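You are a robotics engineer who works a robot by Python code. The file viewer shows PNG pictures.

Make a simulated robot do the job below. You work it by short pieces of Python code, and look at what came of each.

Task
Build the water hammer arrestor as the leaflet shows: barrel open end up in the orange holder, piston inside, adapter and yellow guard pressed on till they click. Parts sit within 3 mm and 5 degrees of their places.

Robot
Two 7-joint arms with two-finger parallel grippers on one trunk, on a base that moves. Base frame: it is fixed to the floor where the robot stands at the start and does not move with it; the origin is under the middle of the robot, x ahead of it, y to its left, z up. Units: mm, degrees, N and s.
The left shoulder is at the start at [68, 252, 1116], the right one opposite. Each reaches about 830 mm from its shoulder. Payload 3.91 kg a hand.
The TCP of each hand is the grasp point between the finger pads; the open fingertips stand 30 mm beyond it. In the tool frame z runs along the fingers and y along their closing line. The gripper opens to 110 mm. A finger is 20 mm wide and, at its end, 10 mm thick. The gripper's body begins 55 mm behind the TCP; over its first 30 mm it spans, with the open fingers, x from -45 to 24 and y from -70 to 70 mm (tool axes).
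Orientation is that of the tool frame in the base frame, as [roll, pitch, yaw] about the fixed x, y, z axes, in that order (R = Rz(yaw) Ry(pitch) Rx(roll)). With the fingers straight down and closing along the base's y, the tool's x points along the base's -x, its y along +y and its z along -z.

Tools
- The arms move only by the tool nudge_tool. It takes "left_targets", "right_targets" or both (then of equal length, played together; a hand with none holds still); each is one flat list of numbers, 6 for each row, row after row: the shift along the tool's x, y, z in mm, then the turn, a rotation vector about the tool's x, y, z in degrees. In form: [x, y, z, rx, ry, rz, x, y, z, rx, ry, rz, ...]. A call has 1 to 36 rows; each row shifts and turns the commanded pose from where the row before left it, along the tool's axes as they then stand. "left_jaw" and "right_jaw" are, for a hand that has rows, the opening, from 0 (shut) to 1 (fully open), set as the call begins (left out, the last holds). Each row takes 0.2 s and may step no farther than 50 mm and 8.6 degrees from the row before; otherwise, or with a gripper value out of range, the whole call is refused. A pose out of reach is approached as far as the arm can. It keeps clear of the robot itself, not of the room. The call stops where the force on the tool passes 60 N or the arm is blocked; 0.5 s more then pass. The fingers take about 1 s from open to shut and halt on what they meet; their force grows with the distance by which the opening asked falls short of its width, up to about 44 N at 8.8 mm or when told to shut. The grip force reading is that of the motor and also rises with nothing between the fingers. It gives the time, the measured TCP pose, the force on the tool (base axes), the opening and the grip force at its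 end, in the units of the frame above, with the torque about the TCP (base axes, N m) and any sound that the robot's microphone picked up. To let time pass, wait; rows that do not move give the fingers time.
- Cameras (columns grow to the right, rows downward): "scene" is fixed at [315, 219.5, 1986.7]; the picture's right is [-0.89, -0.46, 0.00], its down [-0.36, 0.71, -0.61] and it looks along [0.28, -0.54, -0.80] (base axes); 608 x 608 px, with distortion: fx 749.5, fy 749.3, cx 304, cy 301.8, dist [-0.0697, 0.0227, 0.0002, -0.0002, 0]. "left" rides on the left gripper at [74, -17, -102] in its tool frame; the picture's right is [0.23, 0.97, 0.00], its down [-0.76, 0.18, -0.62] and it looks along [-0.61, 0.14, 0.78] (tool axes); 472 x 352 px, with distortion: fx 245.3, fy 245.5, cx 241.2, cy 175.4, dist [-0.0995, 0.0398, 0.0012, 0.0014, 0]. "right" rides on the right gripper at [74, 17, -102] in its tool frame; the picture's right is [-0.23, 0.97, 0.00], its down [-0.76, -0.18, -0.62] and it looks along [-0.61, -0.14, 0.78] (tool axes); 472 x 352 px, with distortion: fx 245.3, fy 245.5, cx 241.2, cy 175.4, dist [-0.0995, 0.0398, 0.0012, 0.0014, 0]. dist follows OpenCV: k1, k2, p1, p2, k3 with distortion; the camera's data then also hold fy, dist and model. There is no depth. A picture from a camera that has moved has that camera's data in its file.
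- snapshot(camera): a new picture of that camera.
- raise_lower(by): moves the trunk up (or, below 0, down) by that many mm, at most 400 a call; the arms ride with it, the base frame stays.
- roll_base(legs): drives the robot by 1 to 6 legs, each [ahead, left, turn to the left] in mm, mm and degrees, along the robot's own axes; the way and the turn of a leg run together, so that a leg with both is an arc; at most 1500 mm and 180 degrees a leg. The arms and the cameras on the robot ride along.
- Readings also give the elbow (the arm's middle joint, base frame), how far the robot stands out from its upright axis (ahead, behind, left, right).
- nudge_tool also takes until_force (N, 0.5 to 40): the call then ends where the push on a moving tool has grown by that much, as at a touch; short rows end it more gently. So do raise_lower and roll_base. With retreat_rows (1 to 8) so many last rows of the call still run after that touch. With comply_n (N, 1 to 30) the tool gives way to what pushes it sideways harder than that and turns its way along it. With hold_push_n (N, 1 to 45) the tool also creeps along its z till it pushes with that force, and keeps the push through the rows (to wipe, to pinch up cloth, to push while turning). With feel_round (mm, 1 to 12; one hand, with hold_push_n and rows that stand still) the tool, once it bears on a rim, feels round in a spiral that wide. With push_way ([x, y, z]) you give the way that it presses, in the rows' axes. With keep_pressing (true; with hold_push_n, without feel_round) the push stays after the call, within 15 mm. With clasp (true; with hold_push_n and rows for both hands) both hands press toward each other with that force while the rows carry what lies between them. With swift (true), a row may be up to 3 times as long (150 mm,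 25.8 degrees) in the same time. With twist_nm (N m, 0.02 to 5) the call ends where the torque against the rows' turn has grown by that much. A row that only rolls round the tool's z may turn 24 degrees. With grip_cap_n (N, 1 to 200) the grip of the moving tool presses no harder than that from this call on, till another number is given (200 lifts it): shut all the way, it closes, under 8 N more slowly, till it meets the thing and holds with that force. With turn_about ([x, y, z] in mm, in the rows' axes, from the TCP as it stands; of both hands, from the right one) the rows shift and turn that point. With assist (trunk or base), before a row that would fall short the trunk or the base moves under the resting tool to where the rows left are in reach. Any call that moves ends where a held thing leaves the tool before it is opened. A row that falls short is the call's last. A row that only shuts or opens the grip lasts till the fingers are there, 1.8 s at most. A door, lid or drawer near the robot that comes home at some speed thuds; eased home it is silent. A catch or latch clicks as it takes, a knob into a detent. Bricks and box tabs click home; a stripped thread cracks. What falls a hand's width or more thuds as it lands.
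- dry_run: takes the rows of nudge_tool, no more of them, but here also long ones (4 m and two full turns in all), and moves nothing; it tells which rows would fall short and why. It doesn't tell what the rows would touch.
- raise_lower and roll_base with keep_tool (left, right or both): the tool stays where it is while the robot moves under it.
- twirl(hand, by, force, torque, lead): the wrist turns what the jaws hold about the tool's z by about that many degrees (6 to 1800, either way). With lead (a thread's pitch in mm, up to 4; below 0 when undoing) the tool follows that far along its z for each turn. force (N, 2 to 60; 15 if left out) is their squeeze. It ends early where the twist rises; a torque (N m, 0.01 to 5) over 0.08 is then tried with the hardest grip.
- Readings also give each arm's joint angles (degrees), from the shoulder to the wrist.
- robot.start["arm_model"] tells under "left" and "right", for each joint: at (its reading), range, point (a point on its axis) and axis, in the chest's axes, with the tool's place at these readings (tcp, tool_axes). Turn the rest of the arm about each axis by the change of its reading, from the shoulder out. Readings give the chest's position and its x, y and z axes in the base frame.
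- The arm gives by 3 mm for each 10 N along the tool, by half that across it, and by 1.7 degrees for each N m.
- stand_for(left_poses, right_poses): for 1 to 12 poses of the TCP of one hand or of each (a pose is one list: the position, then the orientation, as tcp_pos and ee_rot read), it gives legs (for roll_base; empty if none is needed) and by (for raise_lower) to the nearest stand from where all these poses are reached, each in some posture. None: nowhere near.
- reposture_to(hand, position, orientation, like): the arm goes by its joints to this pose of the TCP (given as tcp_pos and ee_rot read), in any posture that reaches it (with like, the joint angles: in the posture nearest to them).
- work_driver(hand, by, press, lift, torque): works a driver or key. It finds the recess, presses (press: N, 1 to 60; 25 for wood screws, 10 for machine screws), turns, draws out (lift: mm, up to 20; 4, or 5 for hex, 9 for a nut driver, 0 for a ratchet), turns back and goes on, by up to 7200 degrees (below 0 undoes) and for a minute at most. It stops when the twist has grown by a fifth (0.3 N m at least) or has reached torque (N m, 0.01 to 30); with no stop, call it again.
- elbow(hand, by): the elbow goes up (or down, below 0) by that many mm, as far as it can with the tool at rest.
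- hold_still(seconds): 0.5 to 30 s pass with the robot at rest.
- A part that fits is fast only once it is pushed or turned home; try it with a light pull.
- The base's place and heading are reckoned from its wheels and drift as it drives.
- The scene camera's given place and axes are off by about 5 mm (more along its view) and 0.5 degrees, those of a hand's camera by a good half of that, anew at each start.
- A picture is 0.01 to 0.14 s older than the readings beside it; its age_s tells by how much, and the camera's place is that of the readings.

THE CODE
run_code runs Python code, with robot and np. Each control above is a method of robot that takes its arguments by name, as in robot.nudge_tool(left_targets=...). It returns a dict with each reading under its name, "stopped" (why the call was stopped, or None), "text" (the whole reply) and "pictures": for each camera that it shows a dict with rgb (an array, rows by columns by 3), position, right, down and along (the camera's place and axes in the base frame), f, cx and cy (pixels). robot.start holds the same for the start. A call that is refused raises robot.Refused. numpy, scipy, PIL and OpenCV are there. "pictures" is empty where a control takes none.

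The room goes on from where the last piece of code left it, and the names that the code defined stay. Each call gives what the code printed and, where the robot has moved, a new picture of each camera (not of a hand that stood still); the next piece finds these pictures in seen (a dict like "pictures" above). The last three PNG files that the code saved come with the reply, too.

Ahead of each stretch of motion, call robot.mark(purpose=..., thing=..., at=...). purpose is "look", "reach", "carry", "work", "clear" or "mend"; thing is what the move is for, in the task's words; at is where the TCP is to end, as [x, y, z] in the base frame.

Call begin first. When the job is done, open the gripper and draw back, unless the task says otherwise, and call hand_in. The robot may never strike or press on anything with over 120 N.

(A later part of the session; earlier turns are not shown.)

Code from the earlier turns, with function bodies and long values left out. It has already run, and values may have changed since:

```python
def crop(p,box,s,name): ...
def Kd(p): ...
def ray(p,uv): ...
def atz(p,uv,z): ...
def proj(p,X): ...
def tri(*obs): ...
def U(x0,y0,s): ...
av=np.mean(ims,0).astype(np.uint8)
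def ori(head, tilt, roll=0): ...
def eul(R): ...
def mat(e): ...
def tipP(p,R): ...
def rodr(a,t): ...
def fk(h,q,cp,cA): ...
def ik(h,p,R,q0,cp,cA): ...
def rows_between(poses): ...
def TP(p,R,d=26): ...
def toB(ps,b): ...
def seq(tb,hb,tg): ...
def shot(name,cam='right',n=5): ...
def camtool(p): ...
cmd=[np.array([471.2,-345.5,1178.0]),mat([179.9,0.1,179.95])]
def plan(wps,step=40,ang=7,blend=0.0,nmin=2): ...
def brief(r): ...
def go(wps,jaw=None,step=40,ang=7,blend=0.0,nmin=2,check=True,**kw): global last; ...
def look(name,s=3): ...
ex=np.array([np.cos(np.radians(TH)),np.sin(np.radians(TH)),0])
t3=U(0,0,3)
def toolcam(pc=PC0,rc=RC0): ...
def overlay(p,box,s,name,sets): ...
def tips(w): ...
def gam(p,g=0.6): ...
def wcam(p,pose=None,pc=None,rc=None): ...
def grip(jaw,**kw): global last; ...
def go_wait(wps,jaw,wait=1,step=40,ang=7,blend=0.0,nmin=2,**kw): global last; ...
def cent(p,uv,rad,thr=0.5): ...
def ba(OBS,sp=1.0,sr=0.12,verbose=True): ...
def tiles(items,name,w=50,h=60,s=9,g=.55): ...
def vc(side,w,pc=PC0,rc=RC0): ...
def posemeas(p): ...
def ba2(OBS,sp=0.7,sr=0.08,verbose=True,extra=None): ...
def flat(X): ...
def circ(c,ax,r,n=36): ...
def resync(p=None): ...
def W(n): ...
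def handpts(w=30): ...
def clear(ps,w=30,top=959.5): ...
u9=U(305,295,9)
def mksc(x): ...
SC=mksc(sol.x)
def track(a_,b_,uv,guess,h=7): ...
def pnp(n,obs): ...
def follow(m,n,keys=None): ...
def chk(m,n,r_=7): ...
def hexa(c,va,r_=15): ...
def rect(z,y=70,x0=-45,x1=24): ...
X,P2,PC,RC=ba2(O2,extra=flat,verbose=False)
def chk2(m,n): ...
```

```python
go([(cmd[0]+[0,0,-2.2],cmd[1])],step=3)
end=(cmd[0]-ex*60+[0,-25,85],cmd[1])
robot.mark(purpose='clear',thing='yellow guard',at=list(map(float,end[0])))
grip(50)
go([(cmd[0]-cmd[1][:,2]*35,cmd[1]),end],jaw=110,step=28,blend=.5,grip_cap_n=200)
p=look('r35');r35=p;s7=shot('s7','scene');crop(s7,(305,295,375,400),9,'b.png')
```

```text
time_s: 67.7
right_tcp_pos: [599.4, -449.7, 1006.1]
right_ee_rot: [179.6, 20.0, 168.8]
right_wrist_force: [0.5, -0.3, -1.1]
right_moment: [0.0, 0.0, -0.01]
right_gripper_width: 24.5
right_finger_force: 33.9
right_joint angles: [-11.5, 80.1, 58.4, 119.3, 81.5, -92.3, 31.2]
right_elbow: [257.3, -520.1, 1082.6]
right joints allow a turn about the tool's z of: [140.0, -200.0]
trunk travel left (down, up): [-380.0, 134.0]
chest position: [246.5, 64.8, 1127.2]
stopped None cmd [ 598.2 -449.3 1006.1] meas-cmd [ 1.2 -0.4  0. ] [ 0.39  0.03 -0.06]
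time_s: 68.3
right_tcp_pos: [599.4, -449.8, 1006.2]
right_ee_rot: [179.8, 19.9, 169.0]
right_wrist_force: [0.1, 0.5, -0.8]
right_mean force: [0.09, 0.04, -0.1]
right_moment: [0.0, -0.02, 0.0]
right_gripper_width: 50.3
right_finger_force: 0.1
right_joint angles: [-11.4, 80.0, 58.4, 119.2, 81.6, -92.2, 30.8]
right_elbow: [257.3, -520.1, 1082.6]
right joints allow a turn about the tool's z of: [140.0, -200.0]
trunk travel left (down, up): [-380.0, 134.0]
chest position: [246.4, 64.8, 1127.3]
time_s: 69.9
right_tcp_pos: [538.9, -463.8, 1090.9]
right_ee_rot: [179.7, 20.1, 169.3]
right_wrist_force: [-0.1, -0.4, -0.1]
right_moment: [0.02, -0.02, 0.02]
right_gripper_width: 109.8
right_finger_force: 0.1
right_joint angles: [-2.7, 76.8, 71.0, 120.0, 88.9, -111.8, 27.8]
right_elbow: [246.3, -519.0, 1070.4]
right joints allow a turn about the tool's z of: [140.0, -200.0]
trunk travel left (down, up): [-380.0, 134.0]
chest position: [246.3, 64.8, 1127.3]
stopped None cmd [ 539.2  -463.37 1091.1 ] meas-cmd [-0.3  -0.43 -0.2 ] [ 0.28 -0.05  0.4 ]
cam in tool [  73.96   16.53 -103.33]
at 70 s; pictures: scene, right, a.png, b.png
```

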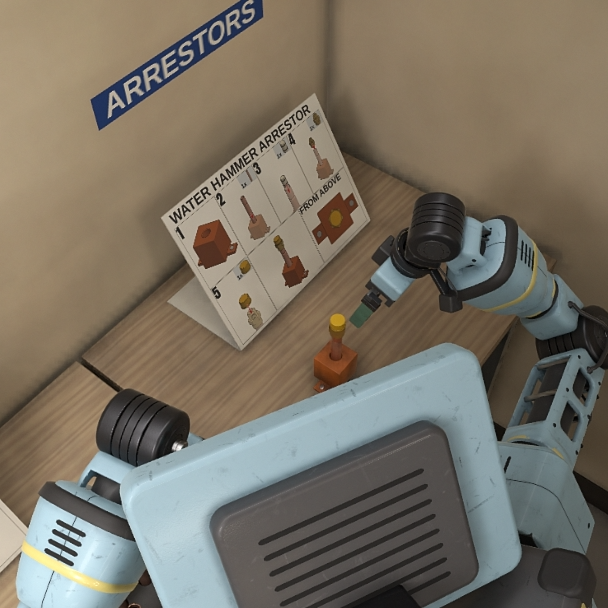

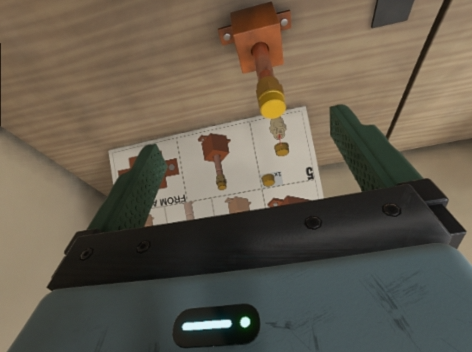

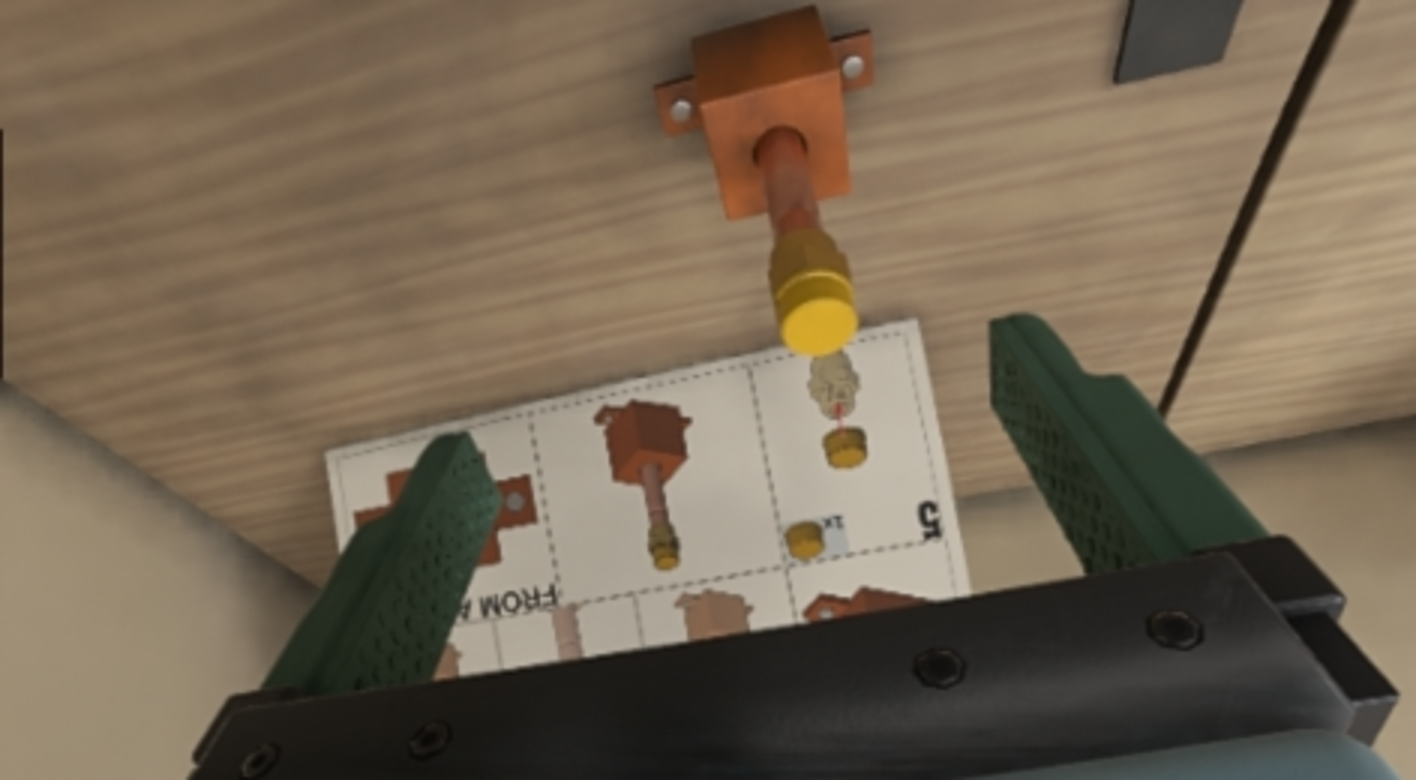

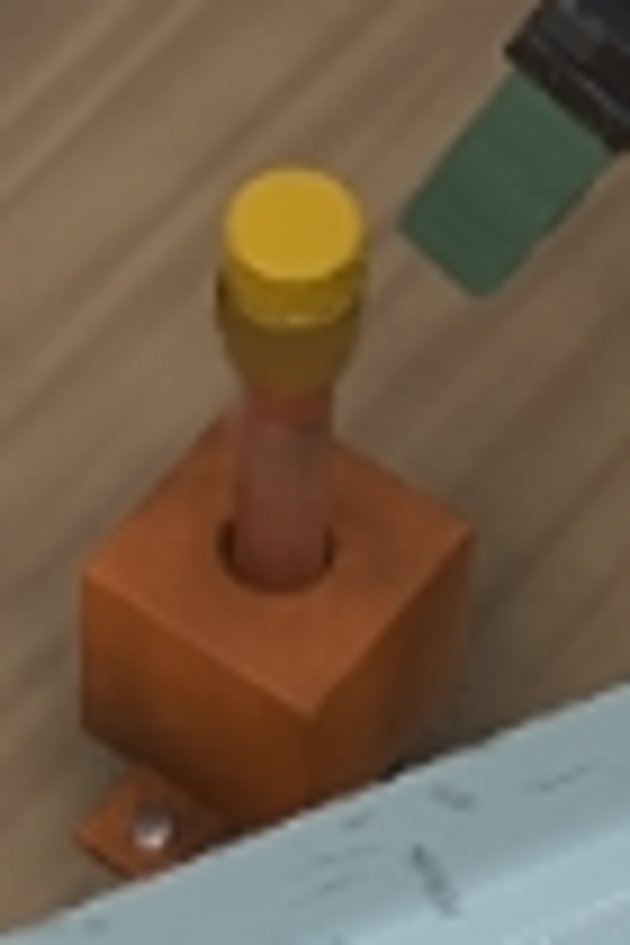

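```python
pnp('r35',dict(hNLb=t3(814,5),hNL=t3(839,67),hNR=t3(697,104),hFR=t3(728,221),hFL=t3(851,192),hs=t3(853,67),pL=t3(1116,84),pR=t3(1222,60),leafL=t3(916,318),leafR=t3(325,451)))
T,e=tri((W('r35'),t3(820,326)),(SC,u9(293,224)));hc=np.mean([X[k] for k in('hNL','hFL','hNR','hFR')],0)
print(T,e,T-hc,'lean deg',np.degrees(np.linalg.norm((T-hc)[:2])/(T[2]-855)))
im=np.hstack([av[80:360,150:390],s7['rgb'][80:360,150:390]]);crop(im,(0,0,480,280),2.5,'a.png')
```

```text
pnp [ 0.08  0.3   0.53 -0.07 -0.   -0.05] 12.2 pose-cmd [-0.47 -0.49  0.79]
[ 607.76 -450.4   986.55] [0.2, 0.2] [ -0.75   0.54 107.41] lean deg 0.40321601162387605
at 70 s; pictures: a.png
```

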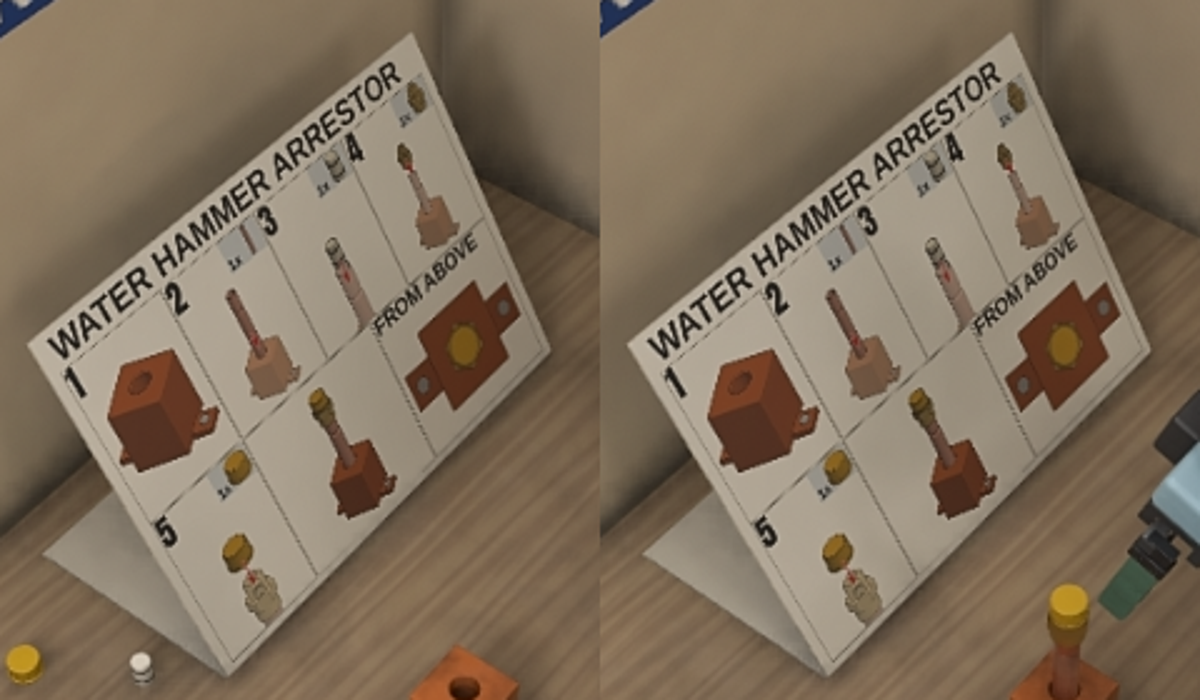

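Request:
hand_in()

```text
Handed in.
```

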